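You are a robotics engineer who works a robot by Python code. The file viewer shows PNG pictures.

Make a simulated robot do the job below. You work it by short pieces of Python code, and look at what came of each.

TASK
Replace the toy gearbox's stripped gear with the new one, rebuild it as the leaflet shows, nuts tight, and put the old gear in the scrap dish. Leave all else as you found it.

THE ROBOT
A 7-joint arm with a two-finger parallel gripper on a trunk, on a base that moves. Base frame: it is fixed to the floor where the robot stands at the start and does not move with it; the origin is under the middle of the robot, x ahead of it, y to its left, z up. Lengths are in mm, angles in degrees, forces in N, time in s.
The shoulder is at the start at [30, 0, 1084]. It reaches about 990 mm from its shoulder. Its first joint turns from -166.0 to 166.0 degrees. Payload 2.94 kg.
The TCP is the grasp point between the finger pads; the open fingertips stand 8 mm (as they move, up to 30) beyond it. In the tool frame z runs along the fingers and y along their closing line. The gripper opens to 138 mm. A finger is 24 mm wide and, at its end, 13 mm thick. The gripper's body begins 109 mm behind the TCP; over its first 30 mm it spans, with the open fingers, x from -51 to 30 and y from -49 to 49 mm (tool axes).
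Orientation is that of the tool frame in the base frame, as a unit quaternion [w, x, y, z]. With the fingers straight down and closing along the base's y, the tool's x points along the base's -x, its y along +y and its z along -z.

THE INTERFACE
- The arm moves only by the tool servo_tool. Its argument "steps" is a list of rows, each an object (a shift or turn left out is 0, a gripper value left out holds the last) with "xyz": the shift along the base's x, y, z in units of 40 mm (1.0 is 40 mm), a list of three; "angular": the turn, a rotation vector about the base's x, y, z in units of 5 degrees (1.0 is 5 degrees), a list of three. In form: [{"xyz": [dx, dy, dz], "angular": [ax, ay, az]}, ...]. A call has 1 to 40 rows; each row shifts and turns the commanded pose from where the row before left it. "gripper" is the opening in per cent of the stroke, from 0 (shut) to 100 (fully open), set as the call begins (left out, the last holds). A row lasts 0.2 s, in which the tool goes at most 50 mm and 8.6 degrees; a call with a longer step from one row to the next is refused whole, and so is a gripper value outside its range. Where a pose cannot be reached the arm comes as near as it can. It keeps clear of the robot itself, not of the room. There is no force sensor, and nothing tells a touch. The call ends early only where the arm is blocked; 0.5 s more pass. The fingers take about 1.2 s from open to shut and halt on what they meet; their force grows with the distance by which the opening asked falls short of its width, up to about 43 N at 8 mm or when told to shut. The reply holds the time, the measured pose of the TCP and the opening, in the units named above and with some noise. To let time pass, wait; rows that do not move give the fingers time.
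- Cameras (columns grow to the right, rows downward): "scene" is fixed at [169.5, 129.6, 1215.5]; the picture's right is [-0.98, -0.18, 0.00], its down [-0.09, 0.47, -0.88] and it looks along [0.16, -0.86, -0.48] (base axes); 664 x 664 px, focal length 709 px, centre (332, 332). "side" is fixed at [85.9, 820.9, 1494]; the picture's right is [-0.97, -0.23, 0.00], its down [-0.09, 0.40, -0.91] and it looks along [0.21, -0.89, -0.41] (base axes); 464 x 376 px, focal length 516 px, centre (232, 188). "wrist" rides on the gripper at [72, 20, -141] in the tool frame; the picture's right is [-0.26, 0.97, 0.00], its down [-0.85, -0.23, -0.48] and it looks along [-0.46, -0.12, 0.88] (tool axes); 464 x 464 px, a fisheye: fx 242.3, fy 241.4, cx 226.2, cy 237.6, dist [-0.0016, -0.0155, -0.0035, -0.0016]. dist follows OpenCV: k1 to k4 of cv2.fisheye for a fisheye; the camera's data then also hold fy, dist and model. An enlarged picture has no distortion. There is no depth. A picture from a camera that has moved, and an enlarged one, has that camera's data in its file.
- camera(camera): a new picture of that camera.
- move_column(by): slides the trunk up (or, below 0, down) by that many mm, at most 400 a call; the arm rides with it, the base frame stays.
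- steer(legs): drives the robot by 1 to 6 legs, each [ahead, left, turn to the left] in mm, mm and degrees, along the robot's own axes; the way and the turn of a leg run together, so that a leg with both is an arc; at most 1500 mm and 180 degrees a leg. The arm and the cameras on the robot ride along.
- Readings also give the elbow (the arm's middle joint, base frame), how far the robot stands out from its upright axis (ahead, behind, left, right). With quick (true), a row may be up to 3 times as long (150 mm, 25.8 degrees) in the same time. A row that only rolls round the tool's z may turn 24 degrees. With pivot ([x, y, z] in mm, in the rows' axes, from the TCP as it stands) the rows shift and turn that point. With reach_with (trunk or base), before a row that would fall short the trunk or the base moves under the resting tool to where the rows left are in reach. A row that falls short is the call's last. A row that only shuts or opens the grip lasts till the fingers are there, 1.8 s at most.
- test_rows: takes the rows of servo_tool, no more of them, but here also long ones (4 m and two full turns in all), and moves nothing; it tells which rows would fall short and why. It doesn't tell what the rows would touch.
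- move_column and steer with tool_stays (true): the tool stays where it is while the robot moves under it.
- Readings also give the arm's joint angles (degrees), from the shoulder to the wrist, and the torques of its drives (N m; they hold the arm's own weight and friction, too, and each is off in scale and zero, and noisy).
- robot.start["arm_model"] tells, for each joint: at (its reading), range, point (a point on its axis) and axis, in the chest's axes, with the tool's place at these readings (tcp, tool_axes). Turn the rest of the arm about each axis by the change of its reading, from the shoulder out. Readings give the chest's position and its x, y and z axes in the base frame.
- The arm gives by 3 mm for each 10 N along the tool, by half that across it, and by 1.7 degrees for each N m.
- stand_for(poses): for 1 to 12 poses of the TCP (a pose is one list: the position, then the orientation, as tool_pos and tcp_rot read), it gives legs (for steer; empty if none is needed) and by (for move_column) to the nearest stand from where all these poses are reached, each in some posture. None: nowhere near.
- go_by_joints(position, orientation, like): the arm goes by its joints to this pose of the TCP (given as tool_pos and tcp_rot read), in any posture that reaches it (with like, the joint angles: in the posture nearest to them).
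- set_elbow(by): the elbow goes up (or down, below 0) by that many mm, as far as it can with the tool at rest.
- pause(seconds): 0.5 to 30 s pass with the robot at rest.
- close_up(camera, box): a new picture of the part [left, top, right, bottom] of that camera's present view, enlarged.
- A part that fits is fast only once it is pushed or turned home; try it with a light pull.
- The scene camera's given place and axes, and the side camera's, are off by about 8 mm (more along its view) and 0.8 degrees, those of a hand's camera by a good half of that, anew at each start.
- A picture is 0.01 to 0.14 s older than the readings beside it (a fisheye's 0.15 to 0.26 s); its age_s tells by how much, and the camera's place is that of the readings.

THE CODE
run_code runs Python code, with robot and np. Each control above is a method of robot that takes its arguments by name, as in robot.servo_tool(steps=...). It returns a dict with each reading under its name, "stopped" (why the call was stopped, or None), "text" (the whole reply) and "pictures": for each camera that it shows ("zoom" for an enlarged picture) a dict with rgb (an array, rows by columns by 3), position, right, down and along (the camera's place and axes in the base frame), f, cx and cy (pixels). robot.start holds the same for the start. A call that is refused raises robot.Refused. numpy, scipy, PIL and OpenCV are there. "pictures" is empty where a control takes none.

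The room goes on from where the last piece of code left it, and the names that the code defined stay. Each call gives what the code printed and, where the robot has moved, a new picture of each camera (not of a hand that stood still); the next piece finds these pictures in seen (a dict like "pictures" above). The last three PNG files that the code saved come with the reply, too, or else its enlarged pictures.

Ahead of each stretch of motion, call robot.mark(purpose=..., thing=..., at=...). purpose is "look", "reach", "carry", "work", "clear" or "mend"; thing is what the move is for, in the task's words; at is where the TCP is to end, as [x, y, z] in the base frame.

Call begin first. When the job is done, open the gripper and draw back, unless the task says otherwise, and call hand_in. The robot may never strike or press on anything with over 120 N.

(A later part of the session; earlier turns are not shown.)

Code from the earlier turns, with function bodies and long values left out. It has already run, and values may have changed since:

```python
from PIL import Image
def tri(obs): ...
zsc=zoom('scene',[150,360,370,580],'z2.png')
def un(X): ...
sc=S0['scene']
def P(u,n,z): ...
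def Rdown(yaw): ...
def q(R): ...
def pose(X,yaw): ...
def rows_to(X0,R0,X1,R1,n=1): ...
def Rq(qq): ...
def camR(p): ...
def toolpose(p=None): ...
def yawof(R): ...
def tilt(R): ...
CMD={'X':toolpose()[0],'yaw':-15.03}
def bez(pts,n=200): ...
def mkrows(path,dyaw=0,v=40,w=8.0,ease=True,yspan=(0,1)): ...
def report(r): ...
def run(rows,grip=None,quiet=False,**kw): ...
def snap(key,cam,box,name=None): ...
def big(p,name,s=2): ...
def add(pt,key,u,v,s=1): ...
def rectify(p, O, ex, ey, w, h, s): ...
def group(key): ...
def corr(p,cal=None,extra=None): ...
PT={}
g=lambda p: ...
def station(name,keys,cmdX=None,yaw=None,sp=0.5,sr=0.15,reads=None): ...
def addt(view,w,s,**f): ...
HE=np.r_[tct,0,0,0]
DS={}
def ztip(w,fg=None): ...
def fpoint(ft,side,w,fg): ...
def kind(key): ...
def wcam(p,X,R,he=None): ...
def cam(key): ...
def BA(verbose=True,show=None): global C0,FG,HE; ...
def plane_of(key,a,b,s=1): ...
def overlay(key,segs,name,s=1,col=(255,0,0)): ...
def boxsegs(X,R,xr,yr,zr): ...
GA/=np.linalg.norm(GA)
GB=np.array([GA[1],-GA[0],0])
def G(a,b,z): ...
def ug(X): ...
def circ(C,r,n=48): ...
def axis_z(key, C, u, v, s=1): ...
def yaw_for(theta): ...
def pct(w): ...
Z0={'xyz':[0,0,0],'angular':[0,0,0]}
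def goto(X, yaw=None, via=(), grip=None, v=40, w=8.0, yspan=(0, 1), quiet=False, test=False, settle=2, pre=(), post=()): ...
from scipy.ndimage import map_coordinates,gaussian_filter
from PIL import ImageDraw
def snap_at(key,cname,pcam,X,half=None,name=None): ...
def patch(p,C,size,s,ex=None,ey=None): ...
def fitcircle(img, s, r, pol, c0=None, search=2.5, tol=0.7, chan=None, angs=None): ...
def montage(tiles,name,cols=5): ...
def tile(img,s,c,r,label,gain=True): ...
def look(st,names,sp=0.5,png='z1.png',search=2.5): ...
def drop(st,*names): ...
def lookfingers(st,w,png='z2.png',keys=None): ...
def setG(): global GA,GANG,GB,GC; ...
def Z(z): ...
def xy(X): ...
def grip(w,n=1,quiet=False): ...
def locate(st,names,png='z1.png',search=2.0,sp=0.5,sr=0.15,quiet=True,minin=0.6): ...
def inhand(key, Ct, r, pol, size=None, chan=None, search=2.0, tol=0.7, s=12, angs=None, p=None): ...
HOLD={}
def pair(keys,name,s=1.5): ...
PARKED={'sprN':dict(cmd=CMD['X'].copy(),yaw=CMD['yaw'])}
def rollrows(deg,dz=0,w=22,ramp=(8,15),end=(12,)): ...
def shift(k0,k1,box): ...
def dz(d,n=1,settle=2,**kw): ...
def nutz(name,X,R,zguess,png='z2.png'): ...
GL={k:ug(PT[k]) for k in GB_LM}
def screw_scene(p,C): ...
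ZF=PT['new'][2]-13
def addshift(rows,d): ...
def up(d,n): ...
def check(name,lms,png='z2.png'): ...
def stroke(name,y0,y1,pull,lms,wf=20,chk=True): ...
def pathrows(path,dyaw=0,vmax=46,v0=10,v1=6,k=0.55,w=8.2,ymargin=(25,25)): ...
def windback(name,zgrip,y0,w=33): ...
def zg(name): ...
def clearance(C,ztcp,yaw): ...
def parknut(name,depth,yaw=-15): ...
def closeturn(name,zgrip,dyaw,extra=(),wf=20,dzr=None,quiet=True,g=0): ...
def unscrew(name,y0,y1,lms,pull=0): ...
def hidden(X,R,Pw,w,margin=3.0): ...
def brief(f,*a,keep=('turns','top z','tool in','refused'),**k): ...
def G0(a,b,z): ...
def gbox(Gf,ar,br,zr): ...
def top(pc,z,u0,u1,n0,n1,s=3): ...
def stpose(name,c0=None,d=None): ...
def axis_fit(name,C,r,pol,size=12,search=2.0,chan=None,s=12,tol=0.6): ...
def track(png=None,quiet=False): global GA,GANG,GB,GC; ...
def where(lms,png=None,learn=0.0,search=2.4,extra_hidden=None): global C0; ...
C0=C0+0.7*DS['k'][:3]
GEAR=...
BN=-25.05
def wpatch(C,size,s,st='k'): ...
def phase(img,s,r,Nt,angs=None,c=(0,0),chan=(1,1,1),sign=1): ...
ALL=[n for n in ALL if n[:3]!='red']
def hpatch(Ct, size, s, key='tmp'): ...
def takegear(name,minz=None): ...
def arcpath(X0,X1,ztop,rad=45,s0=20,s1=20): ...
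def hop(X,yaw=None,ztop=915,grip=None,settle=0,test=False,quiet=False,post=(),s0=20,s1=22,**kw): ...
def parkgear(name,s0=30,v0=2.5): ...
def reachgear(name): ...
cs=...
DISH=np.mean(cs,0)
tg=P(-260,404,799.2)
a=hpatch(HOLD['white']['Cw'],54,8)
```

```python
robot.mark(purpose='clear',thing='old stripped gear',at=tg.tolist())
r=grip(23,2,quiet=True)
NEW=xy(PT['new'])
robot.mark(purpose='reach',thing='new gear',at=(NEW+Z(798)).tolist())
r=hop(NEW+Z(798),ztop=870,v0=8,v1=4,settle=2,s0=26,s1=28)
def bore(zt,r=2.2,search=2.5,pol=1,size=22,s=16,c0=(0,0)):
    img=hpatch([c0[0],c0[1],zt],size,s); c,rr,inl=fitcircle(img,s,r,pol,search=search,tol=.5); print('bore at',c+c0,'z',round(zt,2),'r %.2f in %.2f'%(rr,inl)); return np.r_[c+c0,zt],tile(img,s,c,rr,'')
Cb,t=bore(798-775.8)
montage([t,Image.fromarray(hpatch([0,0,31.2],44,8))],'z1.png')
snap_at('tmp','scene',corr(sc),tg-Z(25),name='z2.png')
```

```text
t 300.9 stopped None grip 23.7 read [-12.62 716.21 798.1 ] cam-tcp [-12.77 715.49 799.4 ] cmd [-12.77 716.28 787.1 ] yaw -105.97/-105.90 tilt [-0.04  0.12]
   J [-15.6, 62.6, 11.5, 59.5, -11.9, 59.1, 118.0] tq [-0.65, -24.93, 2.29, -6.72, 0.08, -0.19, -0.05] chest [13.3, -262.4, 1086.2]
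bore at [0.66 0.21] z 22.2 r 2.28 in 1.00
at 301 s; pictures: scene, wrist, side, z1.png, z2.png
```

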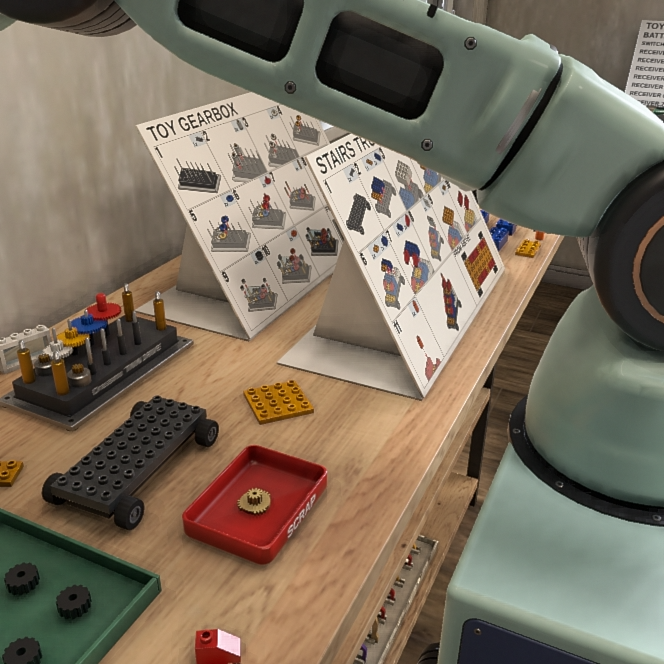

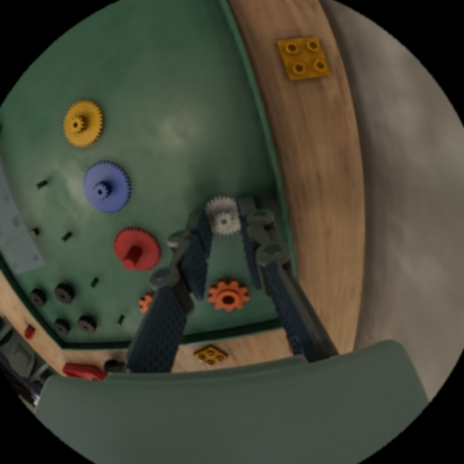

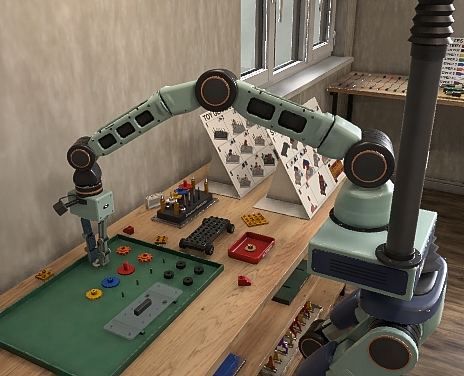

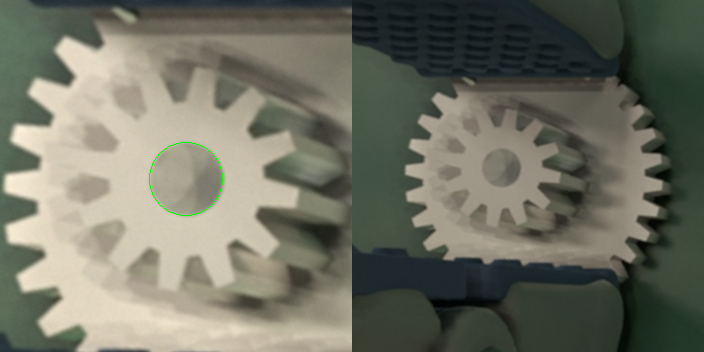

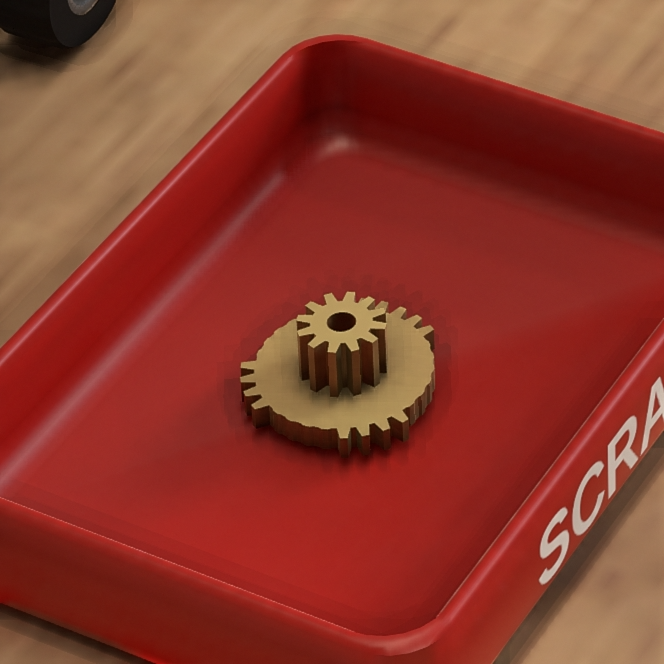

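```python
r=grip(0,3)
Cb,t=bore(22.7,search=1.5)
d=GEAR['white']
robot.mark(purpose='carry',thing='new gear',at=G(d['a'],BN,838).tolist())
r=hop(G(d['a']-Cb[0],BN,874.5),yaw_for(90),ztop=905,v0=6,v1=4,settle=2,s0=20,s1=8)
track(); X,R=where(ALL,learn=1)
def gearfit(img,s,Nt,angs,c0=(0,0),chan=(1,1,1),fit_scale=True):
    # top face of a module-1 gear: bright teeth against what lies beyond; returns centre, scale, phase
    I=gaussian_filter(img.astype(float)@np.array(chan,float),0.06*s); H=I.shape[0]; rp=Nt/2; gy,gx=np.gradient(I); Gm=np.hypot(gx,gy); Gm=np.sqrt(np.minimum(Gm,np.percentile(Gm,97)))
    pts=[]
    for k in range(Nt):
        for sg in (-1,1):
            for rr,hw in ((rp-.7,.98),(rp-.25,.83),(rp+.2,.68),(rp+.65,.52)): pts.append((rr,360/Nt*k+sg*np.degrees(hw/rr)))
        for o in (-.2,.2): pts.append((rp+1,360/Nt*k+np.degrees(o/rp)))
        for o in (-.25,.25): pts.append((rp-1.22,360/Nt*(k+.5)+np.degrees(o/rp)))
    pts=np.array(pts)
    def score(x,m=None):
        th=pts[:,1]+x[3]
        if m is None: m=np.any([((th-a)%360)<((b-a)%360 or 360) for a,b in angs],0)
        t=np.radians(th[m]); r_=pts[m,0]*x[2]
        return map_coordinates(Gm,[H/2-.5+s*(x[1]+r_*np.sin(t)),H/2-.5+s*(x[0]+r_*np.cos(t))],order=1).mean()
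    from scipy.optimize import minimize
    cand=sorted([(-score([c0[0]+i,c0[1]+j,1,ph]),c0[0]+i,c0[1]+j,ph) for i in np.arange(-1.2,1.3,.3) for j in np.arange(-.6,.7,.3) for ph in np.arange(0,360/Nt,30/Nt)])[:6]
    best=None
    for _,i,j,ph in cand:
        f=lambda y: -score([y[0],y[1],1+y[2]/rp*fit_scale,y[3]*57.3/rp]); y0=np.array([i,j,0,ph*rp/57.3])
        o=minimize(f,y0,method='Nelder-Mead',options=dict(initial_simplex=np.vstack([y0,y0+np.eye(4)*.15]),xatol=.005))
        if best is None or o.fun<best.fun: best=o
    y=best.x; x=[y[0],y[1],1+y[2]/rp*fit_scale,(y[3]*57.3/rp)%(360/Nt)]
    t=Image.fromarray(np.clip(img*min(2.5,220/np.percentile(img,99)),0,255).astype(np.uint8)); dr=ImageDraw.Draw(t); th=np.radians(pts[:,1]+x[3])
    for a,r_ in zip(th,pts[:,0]*x[2]): dr.point((H/2-.5+s*(x[0]+r_*np.cos(a)),H/2-.5+s*(x[1]+r_*np.sin(a))),fill=(0,255,0))
    print('gear N=%d centre'%Nt,np.array(x[:2]),'scale %.4f phase %.2f score %.2f'%(x[2],x[3],-best.fun)); return x,t
Cb,t0=bore(22.7,search=1.5)
xw,t1=gearfit(hpatch([0,0,31.7],40,12),12,30,[(-50,55),(170,200)],c0=Cb[:2])
xm,t2=gearfit(wpatch(G(59.04,-25.1,807.4),20,18),18,10,[(0,360)],fit_scale=False)
montage([t0,t1,t2],'z1.png',3)
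p=snap_at('hov','scene',corr(sc),G(d['a'],BN,838)); Cw=X+R.apply([xw[0],xw[1],31.7])
overlay(corr(p),[circ(Cw,16),circ(Cw-Z(4),16),[PT['pinWN']]],'z2.png',1,col=(0,255,255))
```

```text
t 302.1 stopped None grip 10.7 read [-12.71 716.23 798.1 ] cam-tcp [-12.86 715.5  799.39] cmd [-12.77 716.28 787.1 ] yaw -105.98/-105.90 tilt [-0.04  0.12]
   J [-15.6, 62.6, 11.5, 59.5, -11.9, 59.1, 118.0] tq [-0.57, -25.02, 2.41, -7.3, 0.09, -0.09, -0.03] chest [13.3, -262.4, 1086.2]
bore at [0.42 0.01] z 22.7 r 2.13 in 0.64
t 305.6 stopped None grip 10.7 read [-341.76  663.78  872.9 ] cam-tcp [-342.49  664.05  873.56] cmd [-342.41  664.34  863.6 ] yaw -105.87/-105.90 tilt [-0.04  0.07]
   J [16.8, 41.7, 10.6, 86.2, -8.8, 53.0, 87.4] tq [-0.74, -20.98, 2.28, -6.7, 0.14, -0.1, -0.11] chest [14.2, -262.2, 1082.9]
gearbox shift u,n [0.28 0.71] turn -0.38
tool in gb [ 38.85 -25.83 873.43] dev [ 0.36 -0.77 -1.07] rot [0.08 0.   0.03] n 7/10 rms 0.36 sd [0.04 0.05 0.08]
bore at [ 0.41 -0.24] z 22.7 r 2.26 in 0.67
gear N=30 centre [ 0.51 -0.16] scale 1.0105 phase 3.38 score 4.27
gear N=10 centre [-0.08  0.03] scale 1.0000 phase 12.52 score 2.37
at 306 s; pictures: scene, wrist, side, z1.png, z2.png
```

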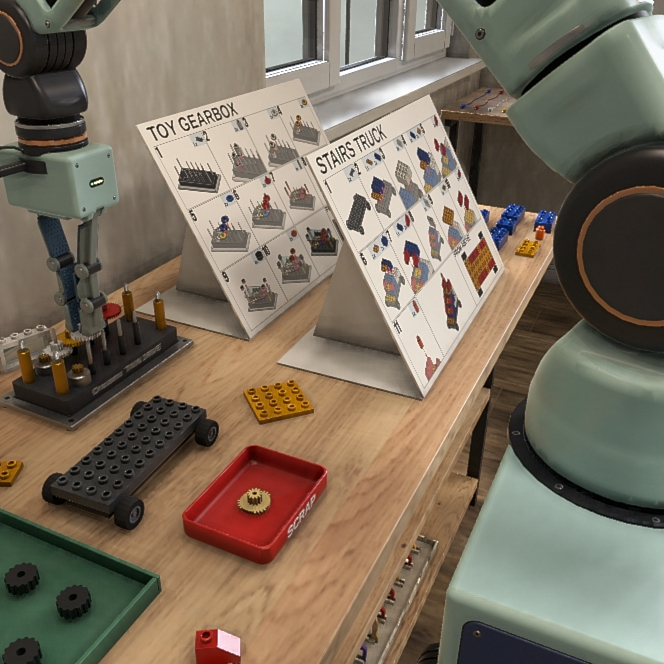

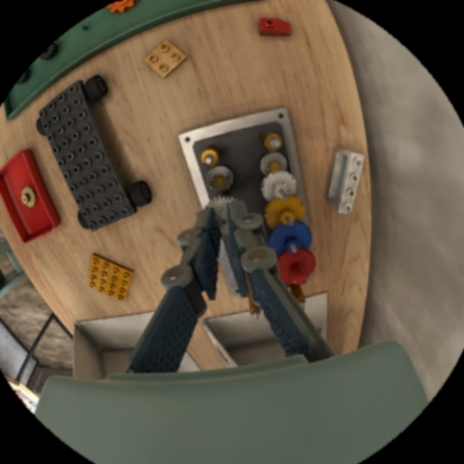

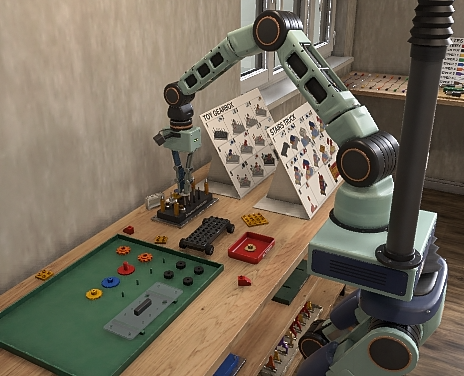

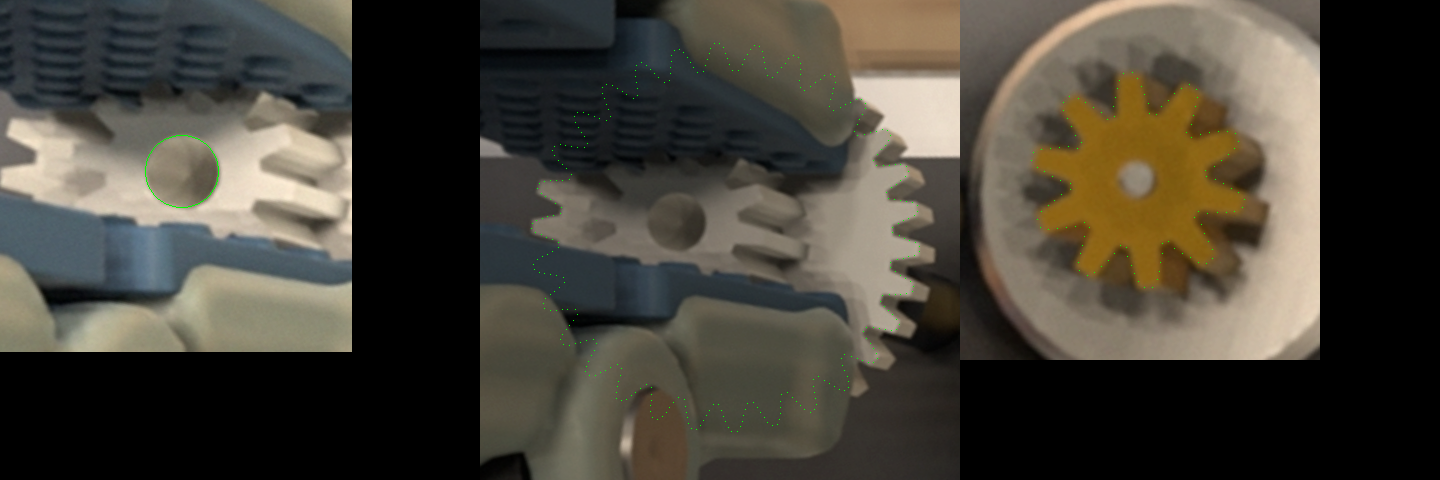

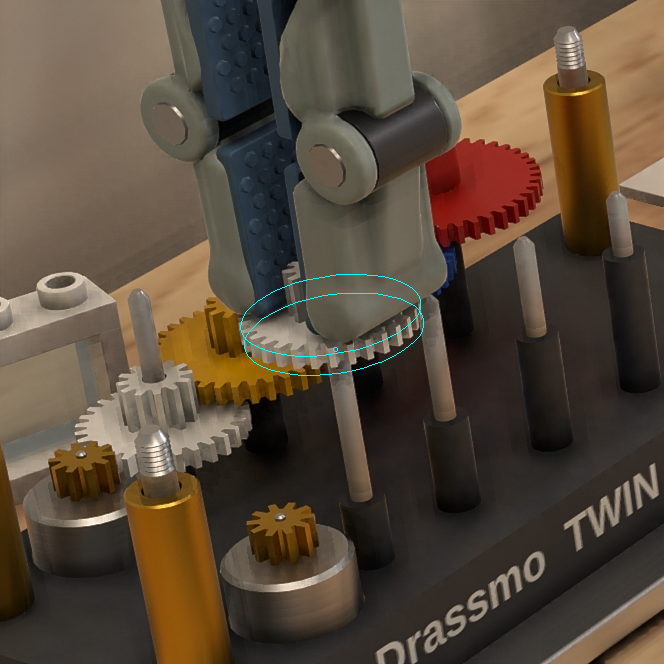

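```python
def toolfor(Cg,Ct,yaw): return Cg-Rdown(yaw).apply(Ct)
H=np.array([1.15,0.03,30.2]); yw=CMD['yaw']+1.55
r=goto(toolfor(G(38.9,-25.07,835.3+4),H,yw),yw,v=3,settle=2)
X,R=where(ALL,learn=1); Cw=X+R.apply(H); print('wheel top in gb',ug(Cw))
p=snap_at('hov','scene',corr(sc),G(d['a'],BN,838),half=40)
overlay(corr(p),[circ(Cw,16),circ(Cw-Z(4),16),[PT['pinWN']]],'z2.png',1,col=(0,255,255))
```

```text
t 306.7 stopped None grip 10.7 read [-343.93  664.99  869.1 ] cam-tcp [-342.75  664.75  868.59] cmd [-343.52  665.08  859.67] yaw -104.18/-104.35 tilt [-0.07  0.14]
   J [17.0, 42.2, 10.9, 86.1, -9.2, 52.8, 85.8] tq [-0.21, -20.96, 2.42, -6.44, 0.13, -0.06, -0.11] chest [14.2, -262.2, 1082.9]
tool in gb [ 38.33 -24.42 869.85] dev [0.58 0.65 0.35] rot [0.08 0.   0.24] n 7/9 rms 0.31 sd [0.04 0.04 0.07]
wheel top in gb [ 39.48 -24.47 839.65]
at 307 s; pictures: scene, wrist, side, z2.png
```

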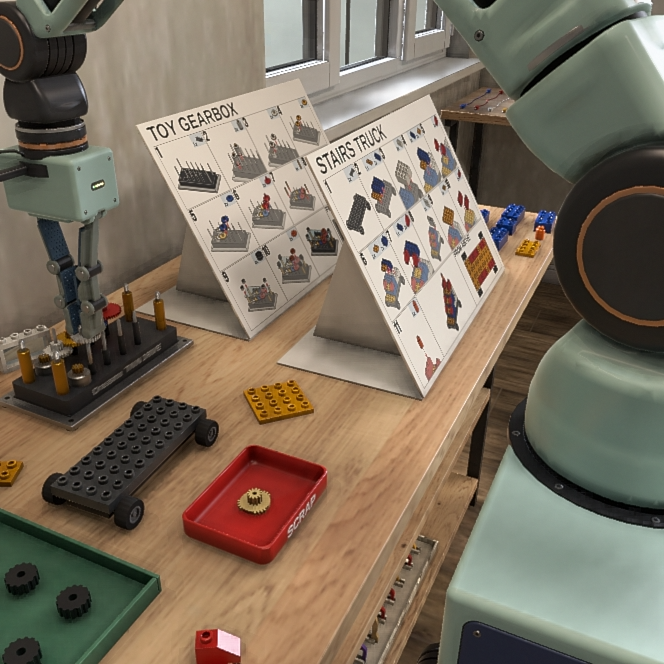

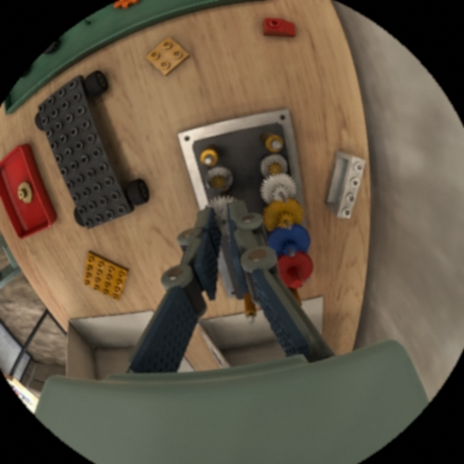

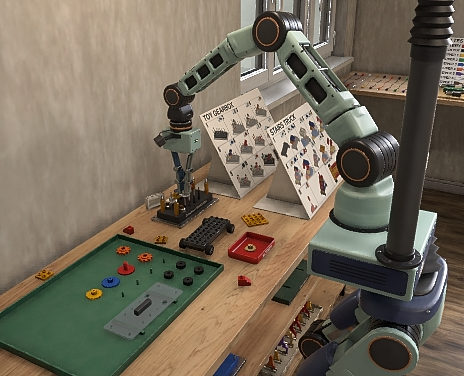

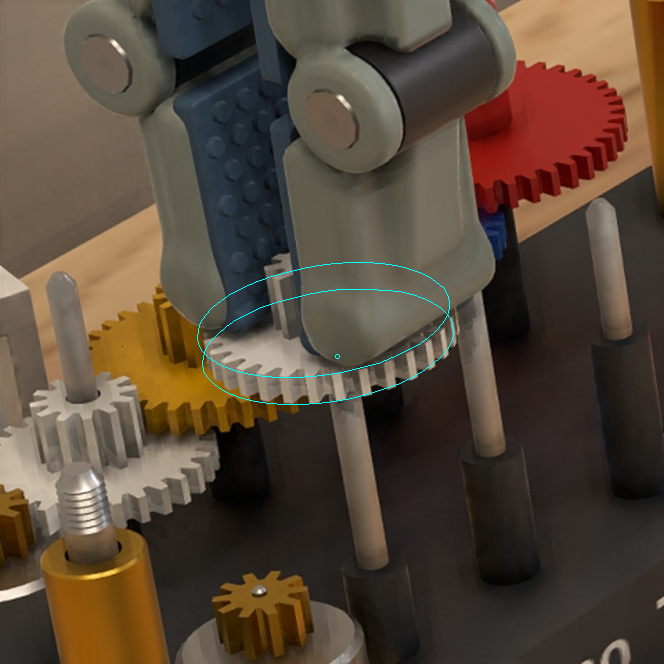

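```python
C0=C0-0.3*(GA*0.58+GB*0.65)
r=goto(toolfor(G(38.9,-25.07,828.5+4),H,yw),yw,v=2,settle=2)
X,R=where(ALL); Cw=X+R.apply(H); print('wheel top in gb',ug(Cw))
xw,t1=gearfit(hpatch(H,40,10),10,30,[(-50,55),(170,200)]); t1.save('z1.png')
```

```text
t 308.1 stopped None grip 10.7 read [-343.57  665.93  863.5 ] cam-tcp [-342.64  663.99  863.13] cmd [-343.92  664.63  852.52] yaw -104.24/-104.35 tilt [-0.09  0.21]
   J [16.9, 42.8, 10.7, 86.2, -9.3, 52.0, 85.9] tq [-0.63, -20.89, 2.54, -6.75, 0.08, -0.17, -0.06] chest [14.2, -262.2, 1082.9]
tool in gb [ 37.78 -24.62 863.11] dev [0.03 0.44 0.41] rot [0.11 0.04 0.2 ] n 7/9 rms 0.32 sd [0.03 0.04 0.07]
wheel top in gb [ 38.95 -24.69 832.91]
gear N=30 centre [-0.05 -0.02] scale 1.0054 phase 3.41 score 4.86
at 308 s; pictures: scene, wrist, side, z1.png
```

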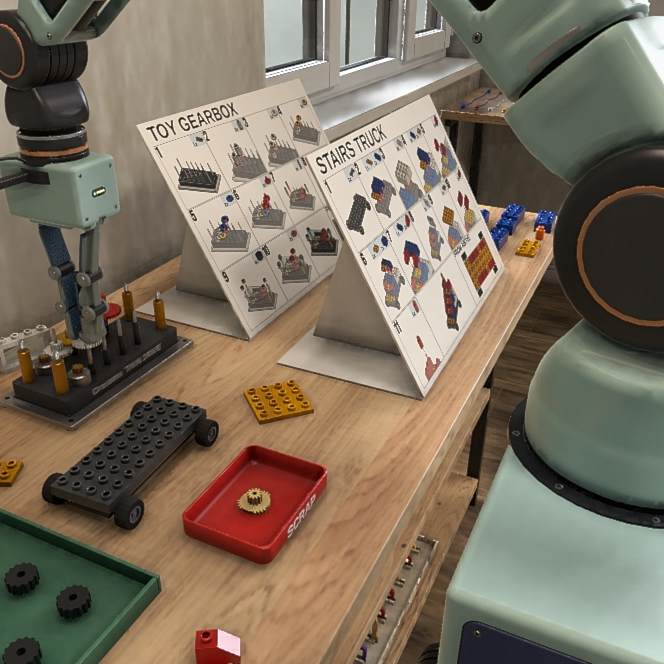

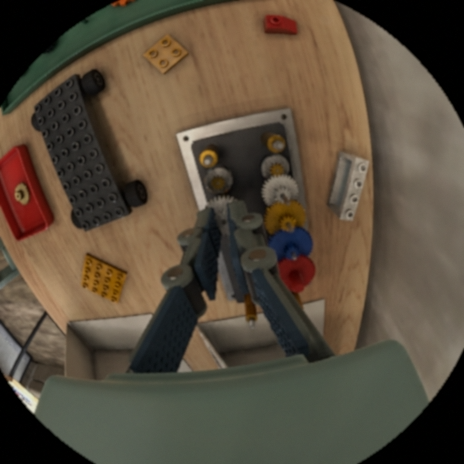

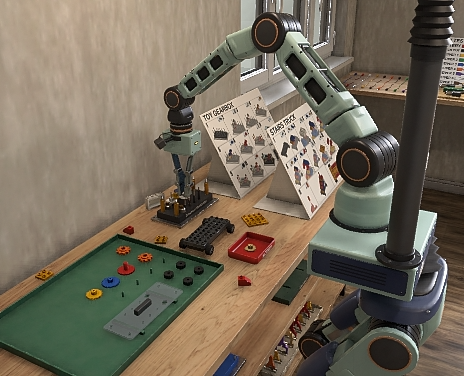

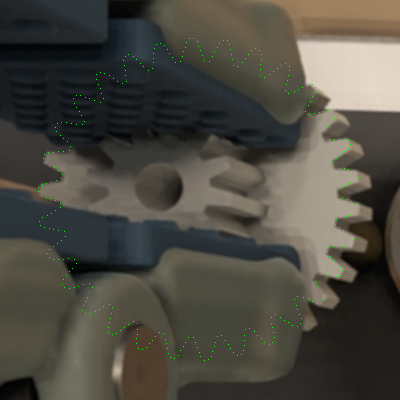

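```python
C0=C0+DS['k'][:3]*[0.7,0.7,1]
r=goto(toolfor(G(38.9,-25.07,806.0),H,yw),yw,v=5,settle=2)
X,R=where(ALL); Cw=X+R.apply(H); print('wheel top in gb',ug(Cw))
xw,t1=gearfit(hpatch(H,40,10),10,30,[(-50,55),(170,200)]); 
montage([t1,Image.fromarray(wpatch(G(52,-25.1,806.5),30,13))],'z1.png')
p=snap_at('hov','scene',corr(sc),G(d['a'],BN,808),half=40); c=G(38.9,-25.07,806.3)
overlay(corr(p),[circ(c,16),circ(c-Z(4),16)],'z2.png',1,col=(0,255,255))
```

```text
t 310.0 stopped None grip 10.7 read [-344.12  665.04  835.8 ] cam-tcp [-344.55  663.79  837.69] cmd [-343.94  664.31  825.61] yaw -104.30/-104.35 tilt [-0.01  0.11]
   J [16.5, 45.2, 10.1, 86.9, -9.5, 48.9, 86.0] tq [-0.46, -20.81, 2.2, -5.55, -0.02, -0.01, -0.05] chest [14.2, -262.1, 1082.9]
tool in gb [ 37.66 -25.26 836.19] dev [-0.09 -0.2  -0.01] rot [ 0.09 -0.09  0.19] n 6/9 rms 0.43 sd [0.02 0.03 0.06]
wheel top in gb [ 38.77 -25.31 805.98]
gear N=30 centre [-0.05 -0.05] scale 1.0027 phase 3.58 score 4.63
at 310 s; pictures: scene, wrist, side, z1.png, z2.png
```

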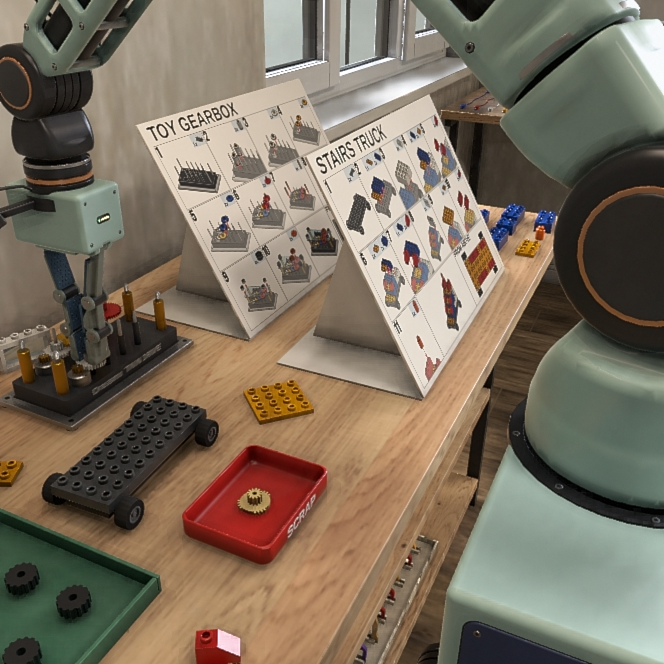

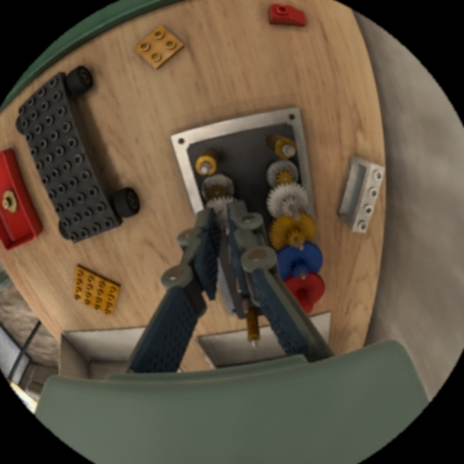

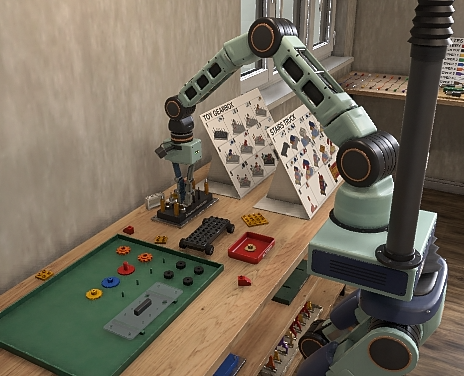

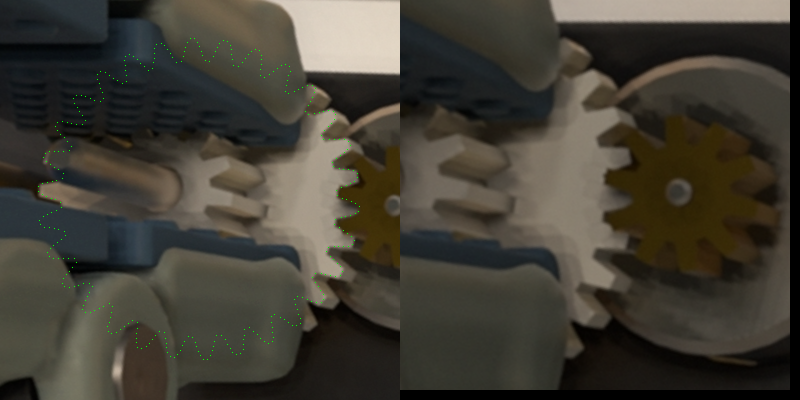

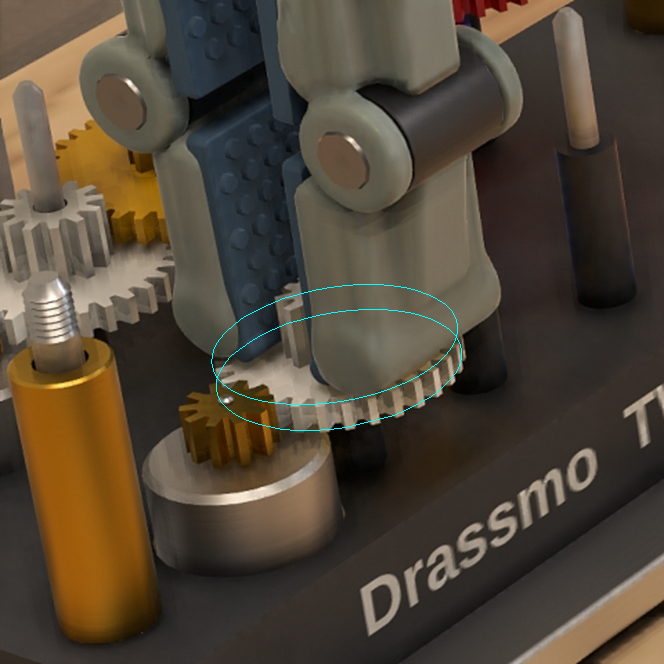

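```python
def releasegear(name):
    d=GEAR[name]
    robot.mark(purpose='clear',thing=('new' if name=='white' else name)+' gear',at=(CMD['X']+C0).tolist())
    r=grip(23,3,quiet=True); X,R=where(ALL,learn=0.7)
    tl=[]
    if name!='red':
        x,t=gearfit(wpatch(G(d['a'],BN,d['zt']),22,16),16,12,[(240,130)],fit_scale=False); d['pph']=x[3]; tl.append(t)
    x,t=gearfit(wpatch(G(d['a'],BN,d['zb']+4),2*d['r']+6,8),8,d['N'],[(-45,-12),(12,50),(170,205)],fit_scale=True); tl.append(t); d['wph']=x[3]
    return tl
def fetchgear(name,s0=36):
    d=GEAR[name]; h=HOLD[name]; zw=30.6 if name!='red' else 34.5
    tg=xy(PARKED[name]['X'])+Z(ZF+4+zw)
    robot.mark(purpose='reach',thing=name+' gear',at=tg.tolist())
    r=hop(tg,PARKED[name]['yaw'],ztop=905,v0=6,v1=4,settle=2,s0=s0,s1=32)
    x,t=gearfit(hpatch([0,0,zw],2*d['r']+6,8),8,d['N'],[(-40,45),(165,210)])
    return x,t
tl=releasegear('white')
x,t=fetchgear('yellow'); montage(tl+[t],'z1.png')
snap('tmp','scene',[45,330,135,420],'z2.png')
```

```text
tool in gb [ 37.54 -25.37 836.31] dev [-0.21 -0.3   0.11] rot [ 0.06 -0.07  0.18] n 6/9 rms 0.43 sd [0.02 0.03 0.06]
gear N=12 centre [ 0.02 -0.09] scale 1.0000 phase 7.91 score 4.82
gear N=30 centre [ 0.01 -0.1 ] scale 1.0030 phase 1.76 score 6.63
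t 315.1 stopped None grip 23.5 read [ 94.25 635.03 797.8 ] cam-tcp [ 94.1  634.9  798.94] cmd [ 94.39 634.38 786.69] yaw -105.72/-105.92 tilt [0.2  0.21]
   J [-26.7, 58.2, 11.8, 68.5, -12.3, 54.3, 130.9] tq [-0.69, -23.61, 2.89, -6.14, 0.12, -0.21, 0.0] chest [15.0, -261.5, 1084.1]
gear N=36 centre [1.03 0.67] scale 1.0043 phase 3.83 score 6.35
at 315 s; pictures: scene, wrist, side, z1.png, z2.png
```

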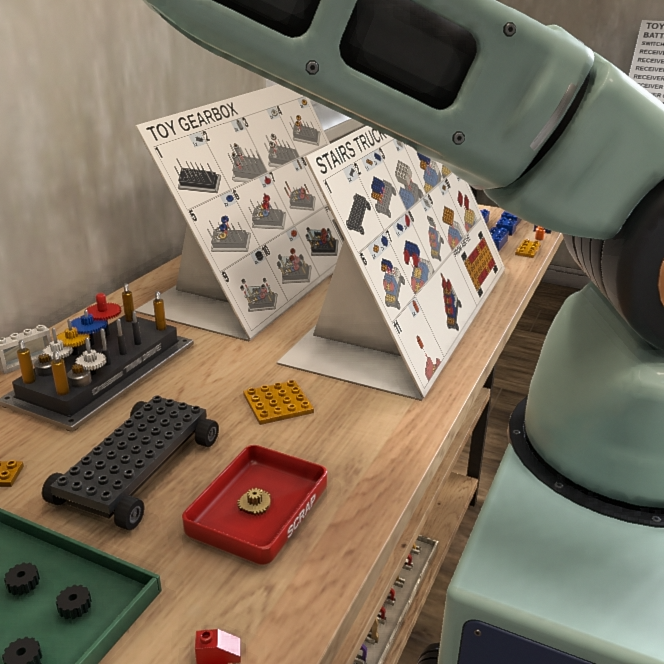

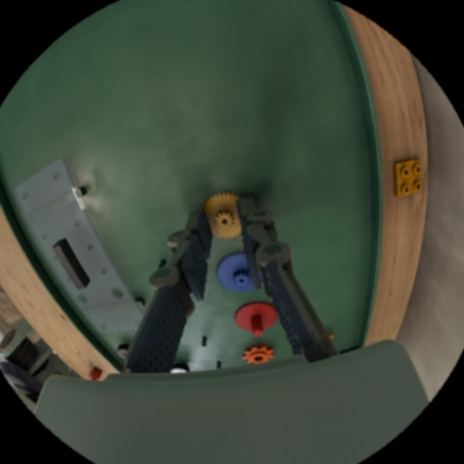

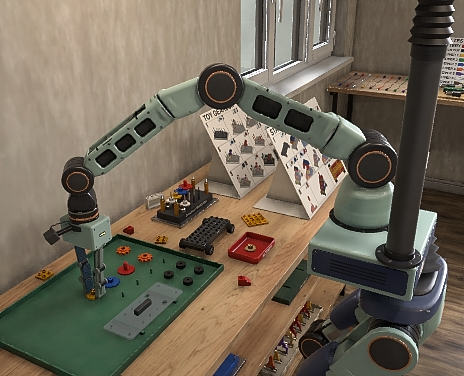

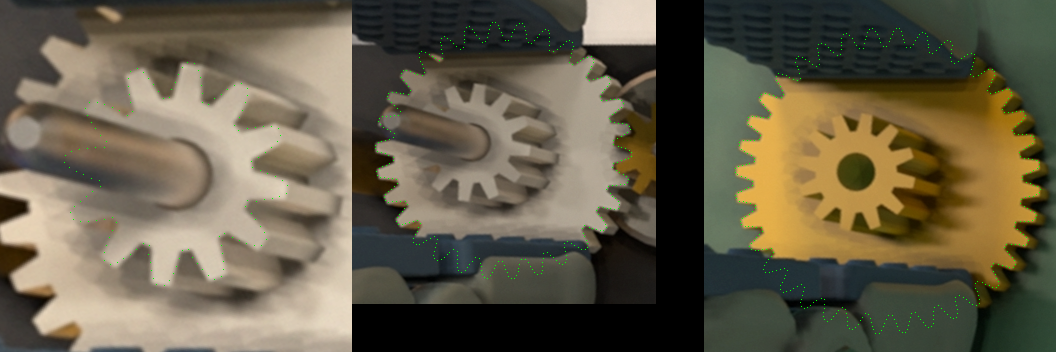

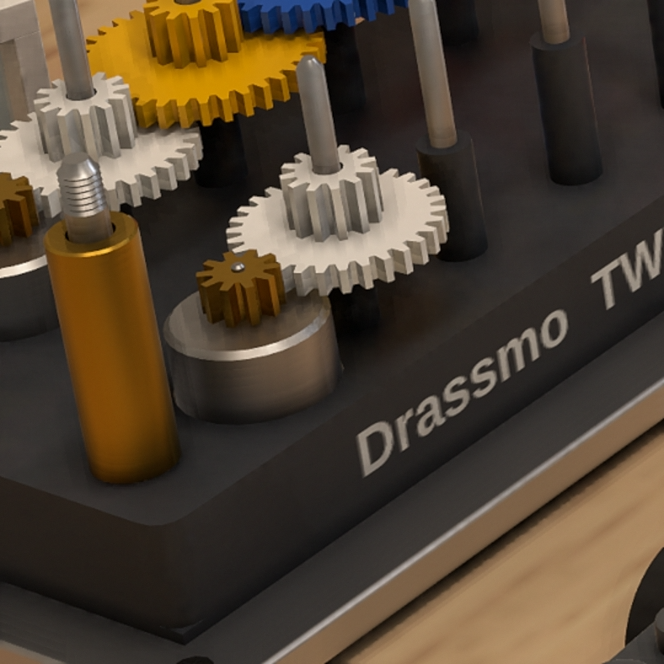

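```python
def heldgear(name,zw,c0=(0,0)):
    d=GEAR[name]; x,t=gearfit(hpatch([0,0,zw],2*d['r']+8,10),10,d['N'],[(-42,48),(172,198)],c0=c0)
    L=zw-HE[2]; est=np.array([L*(1.004/x[2]-1),x[1]/(HE[1]/L),0]); w=1/np.array([.5,.7,.8])**2; dz_=est@w/w.sum()
    Cq=HE[:3]+(np.array([x[0],x[1],zw])-HE[:3])*(L+dz_)/L; print('depth cues',est,'-> wheel top in tool',Cq); return Cq,x[3],t
def meshyaw(name,prev,ph):
    d=GEAR[name]; al=(GEAR[prev]['pph']+15)%30-15; need=-al*12/d['N']+180/d['N']; pitch=360/d['N']
    off=(need-ph+pitch/2)%pitch-pitch/2; print('need phase %.2f have %.2f turn %.2f'%(need,ph,-off)); return yaw_for(90)-off
def hovergear(name,prev,zw,c0,pin,above=3.2):
    d=GEAR[name]; r=grip(0,3); H,ph,t=heldgear(name,zw,(c0[0],0)); yw=meshyaw(name,prev,ph)
    robot.mark(purpose='carry',thing=name+' gear',at=G(d['a'],BN,d['zb']+4+H[2]).tolist())
    r=hop(toolfor(xy(PT[pin])+Z(PT[pin][2]+above+4),H,yw),yw,ztop=908,v0=6,v1=3,settle=3,s0=28,s1=10)
    track(); X,R=where(ALL,learn=0.8); H2,ph,t=heldgear(name,H[2],H[:2]); H=(H+H2)/2; Cw=X+R.apply(H); print('wheel top in gb',ug(Cw),'pin',GL[pin])
    p=snap_at('hov','scene',corr(sc),Cw,half=40)
    overlay(corr(p),[circ(Cw,d['r']),circ(Cw-Z(4),d['r']),[PT[pin],PT[pin]-Z(25)]],'z2.png',1,col=(0,255,255)); t.save('z1.png')
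    return H,yw
H,yw=hovergear('yellow','white',30.6,x,'pinYN')
```

```text
t 316.5 stopped None grip 10.6 read [ 94.23 634.93 797.8 ] cam-tcp [ 94.06 634.82 798.94] cmd [ 94.39 634.38 786.69] yaw -105.71/-105.92 tilt [0.2  0.21]
   J [-26.7, 58.2, 11.8, 68.6, -12.3, 54.3, 130.9] tq [-0.28, -23.9, 2.67, -6.88, 0.06, -0.11, -0.05] chest [15.1, -261.5, 1084.0]
gear N=36 centre [ 0.97 -0.18] scale 1.0075 phase 4.00 score 4.43
depth cues [-0.59 -1.39  0.  ] -> wheel top in tool [ 1.26 -0.09 29.92]
need phase 2.36 have 4.00 turn 1.63
t 320.8 stopped None grip 10.6 read [-367.59  664.01  871.4 ] cam-tcp [-367.8   662.86  870.99] cmd [-367.94  664.29  860.36] yaw -104.04/-104.28 tilt [-0.03 -0.15]
   J [19.2, 42.5, 10.6, 85.4, -9.3, 53.0, 83.3] tq [-1.08, -20.06, 2.2, -6.88, 0.05, -0.07, -0.09] chest [15.1, -261.5, 1084.5]
gearbox shift u,n [0.28 0.71] turn -0.38
tool in gb [ 13.21 -26.17 870.68] dev [-0.4  -1.21 -0.35] rot [ 0.03 -0.21  0.26] n 9/11 rms 0.40 sd [0.04 0.04 0.07]
gear N=36 centre [ 1.24 -0.04] scale 1.0025 phase 3.89 score 4.02
depth cues [ 0.25 -0.33  0.  ] -> wheel top in tool [ 1.22 -0.05 29.96]
wheel top in gb [ 14.34 -26.29 840.73] pin [ 14.87 -25.08 833.91]
at 321 s; pictures: scene, wrist, side, z2.png, z1.png
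```

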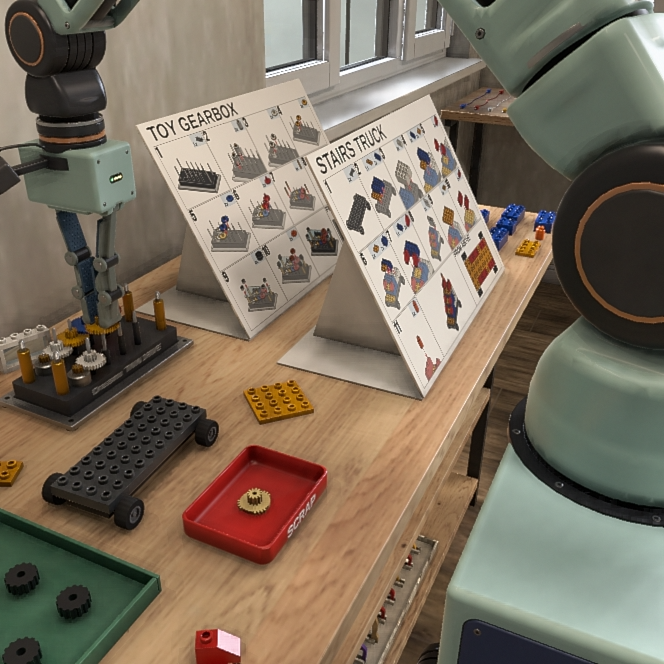

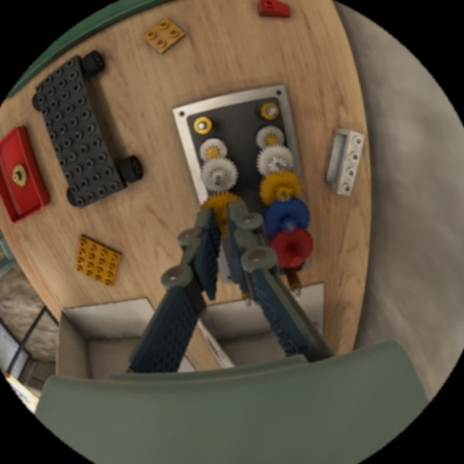

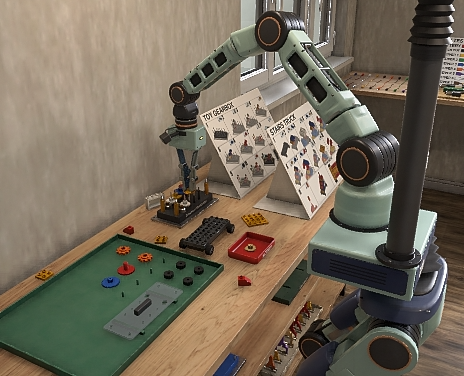

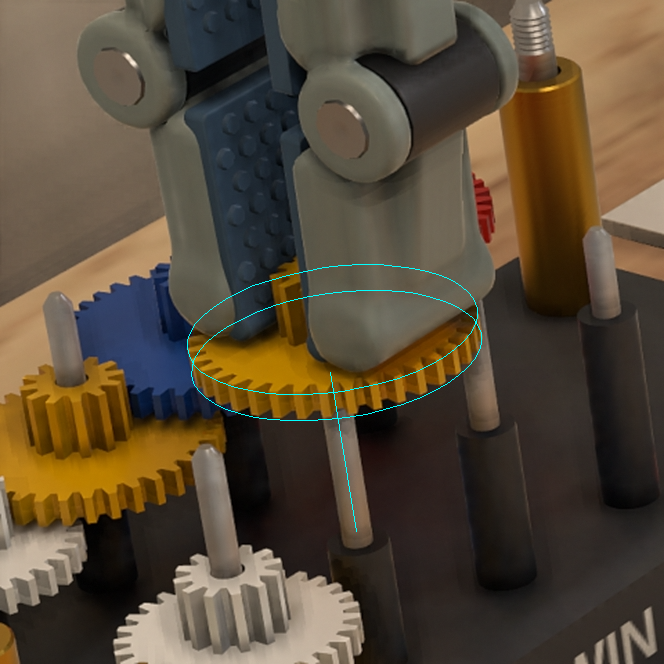

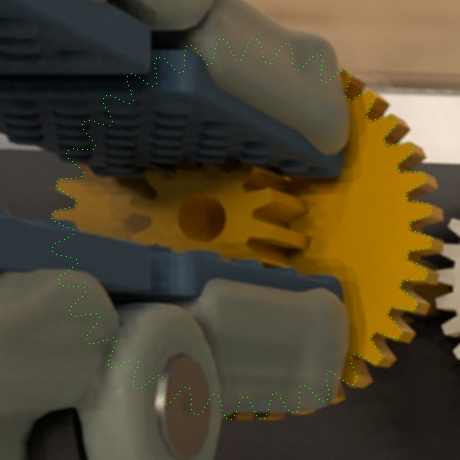

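```python
def line(X1,v):
    d=X1-C0-CMD['X']; return d
def polyrows(pts,vs,dyaw=0):
    rows=[]; cur=CMD['X']+C0
    for i,(p,v) in enumerate(zip(pts,vs)):
        d=p-cur; n=max(1,int(np.ceil(np.linalg.norm(d)/v-1e-6))); rows+=[{'xyz':(d/n/40).tolist(),'angular':[0,0,(dyaw/n/5 if i==0 else 0.)]}]*n; cur=p
    return rows
def insertgear(name,H,yw,pin):
    d=GEAR[name]; c=xy(PT[pin]); zt=PT[pin][2]; T=lambda zb: toolfor(c+Z(zb+4),H,yw)
    r=run(polyrows([T(zt+1.3),T(zt-5)],[2.5,1.6],yw-CMD['yaw'])+[Z0]*2,quiet=True)
    X,R=where(ALL); Cw=X+R.apply(H); print('wheel top in gb',ug(Cw)); H2,ph,t=heldgear(name,H[2],H[:2])
    if DS['k'][2]>1.8 or H2[2]<H[2]-1.2: t.save('z1.png'); raise RuntimeError('blocked on the pin')
    global C0; C0=C0+DS['k'][:3]*[0.6,0.6,0.8]
    r=run(polyrows([T(d['zb']+6),T(d['zb']-0.4)],[5,2.2])+[Z0]*2)
    X,R=where(ALL); Cw=X+R.apply(H); print('wheel top in gb',ug(Cw),'expected',d['zb']+4); H2,ph,t=heldgear(name,H[2],H[:2]); t.save('z1.png')
    c2=c+Z(d['zb']+4); p=snap_at('hov','scene',corr(sc),c2,half=40)
    overlay(corr(p),[circ(c2,d['r']),circ(c2-Z(4),d['r'])],'z2.png',1,col=(0,255,255))
insertgear('yellow',H,yw,'pinYN')
```

```text
tool in gb [ 13.74 -24.77 862.56] dev [ 0.11  0.2  -0.29] rot [ 0.01 -0.2   0.24] n 9/11 rms 0.38 sd [0.03 0.04 0.07]
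wheel top in gb [ 14.87 -24.89 832.62]
gear N=36 centre [ 1.22 -0.02] scale 1.0039 phase 3.81 score 4.16
depth cues [ 0.02 -0.11  0.  ] -> wheel top in tool [ 1.23 -0.01 29.92]
t 324.0 stopped None grip 10.6 read [-366.85  664.84  840.8 ] cam-tcp [-367.86  665.3   842.86] cmd [-367.67  665.12  831.18] yaw -104.06/-104.28 tilt [-0.04 -0.11]
   J [18.6, 45.3, 9.9, 85.8, -9.5, 49.8, 83.5] tq [-0.76, -21.27, 2.08, -6.59, 0.05, -0.13, -0.02] chest [15.1, -261.5, 1084.5]
tool in gb [ 13.71 -24.98 841.67] dev [0.08 0.   0.33] rot [ 0.05 -0.24  0.21] n 10/12 rms 0.46 sd [0.02 0.02 0.05]
wheel top in gb [ 14.82 -25.11 811.73] expected 811.8
gear N=36 centre [ 1.17 -0.04] scale 1.0054 phase 3.91 score 3.84
depth cues [-0.24 -0.29  0.  ] -> wheel top in tool [ 1.26 -0.01 29.73]
at 324 s; pictures: scene, wrist, side, z1.png, z2.png
```

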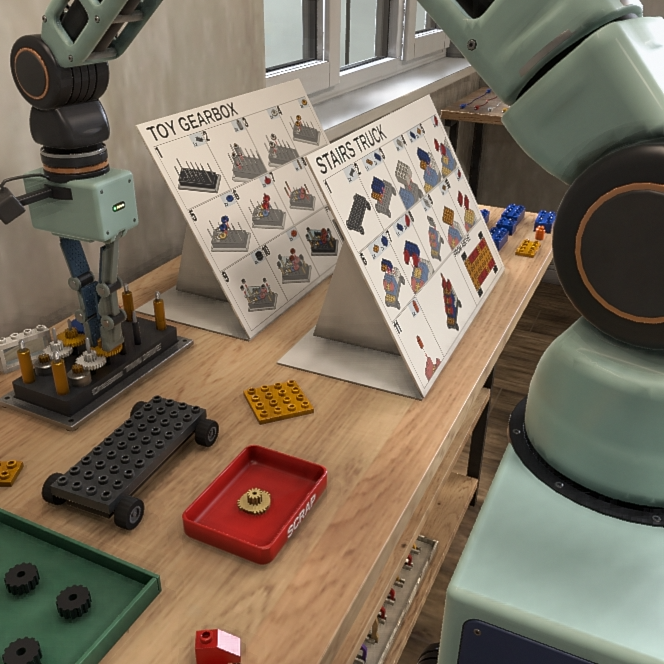

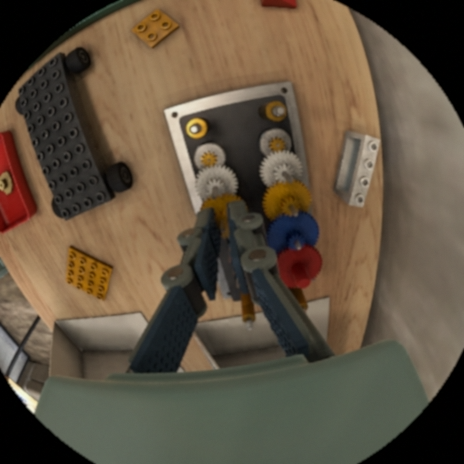

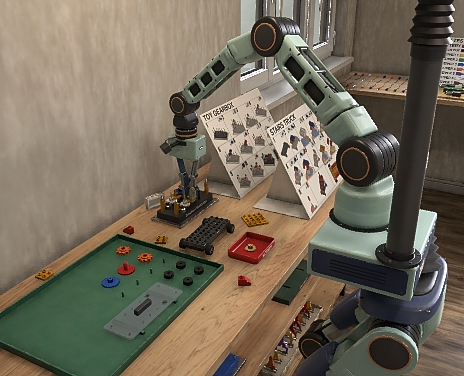

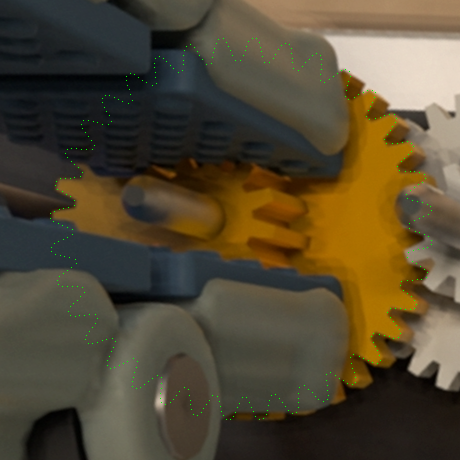

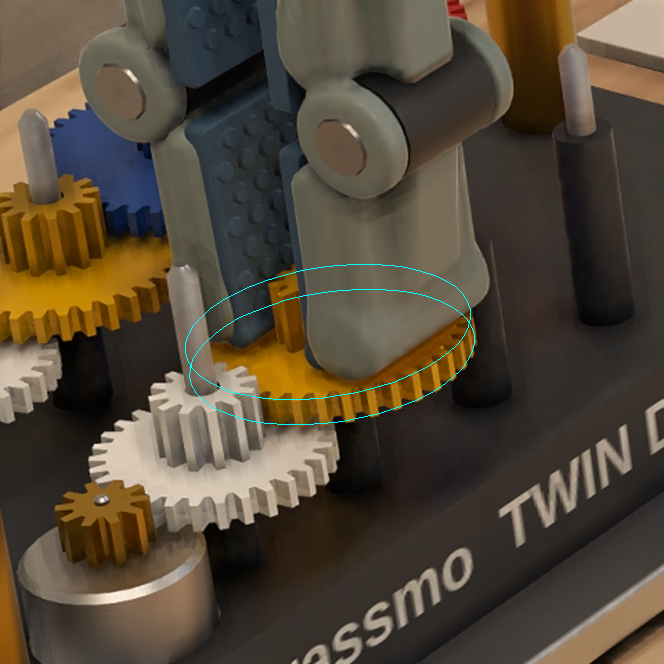

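```python
tl=releasegear('yellow')
x,t=fetchgear('blue',s0=32); montage(tl+[t],'z3.png')
assert np.abs(x[:2]).max()<2.5
H,yw=hovergear('blue','yellow',30.6,x,'pinBN')
```

```text
tool in gb [ 13.68 -25.03 841.82] dev [ 0.05 -0.06  0.48] rot [ 0.05 -0.25  0.21] n 10/12 rms 0.44 sd [0.02 0.02 0.04]
gear N=12 centre [-0.08  0.01] scale 1.0000 phase 8.83 score 3.43
gear N=36 centre [-0.02 -0.04] scale 1.0025 phase 2.02 score 5.16
t 328.9 stopped None grip 22.8 read [ 37.69 634.21 798.  ] cam-tcp [ 38.28 634.97 797.21] cmd [ 37.6  635.27 786.86] yaw -105.59/-105.92 tilt [-0.16 -0.08]
   J [-21.7, 54.2, 11.5, 77.0, -12.3, 50.3, 127.0] tq [-0.31, -23.36, 3.14, -5.99, 0.17, -0.2, -0.03] chest [13.1, -261.1, 1085.7]
gear N=42 centre [ 0.85 -0.96] scale 0.9999 phase 3.59 score 4.43
t 330.1 stopped None grip 11.0 read [ 37.69 634.21 798.  ] cam-tcp [ 38.37 634.84 797.2 ] cmd [ 37.6  635.27 786.86] yaw -105.59/-105.92 tilt [-0.16 -0.08]
   J [-21.7, 54.2, 11.5, 77.0, -12.3, 50.2, 127.0] tq [-0.56, -23.06, 2.55, -6.67, 0.12, -0.07, -0.04] chest [13.1, -261.1, 1085.7]
gear N=42 centre [ 0.67 -0.13] scale 1.0033 phase 3.62 score 4.16
depth cues [ 0.12 -0.96  0.  ] -> wheel top in tool [ 0.76 -0.1  30.4 ]
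need phase 1.76 have 3.62 turn 1.86
t 334.2 stopped None grip 11.0 read [-394.33  663.96  870.8 ] cam-tcp [-394.32  664.11  871.5 ] cmd [-394.21  664.8   860.99] yaw -103.95/-104.05 tilt [0.14 0.11]
   J [21.9, 43.4, 11.0, 83.5, -9.4, 54.0, 80.6] tq [-0.57, -21.66, 2.79, -6.76, 0.09, -0.07, -0.07] chest [13.1, -261.5, 1083.1]
gearbox shift u,n [0.28 0.71] turn -0.38
tool in gb [-12.6  -24.23 871.37] dev [ 0.28  0.71 -0.12] rot [-0.1  -0.06  0.17] n 12/12 rms 0.28 sd [0.03 0.03 0.06]
gear N=42 centre [ 0.7  -0.08] scale 1.0045 phase 3.62 score 3.46
depth cues [-0.08 -0.65  0.  ] -> wheel top in tool [ 0.79 -0.06 30.19]
wheel top in gb [-11.86 -24.29 841.07] pin [-12.13 -25.06 833.88]
at 334 s; pictures: scene, wrist, side, z3.png, z2.png, z1.png
```

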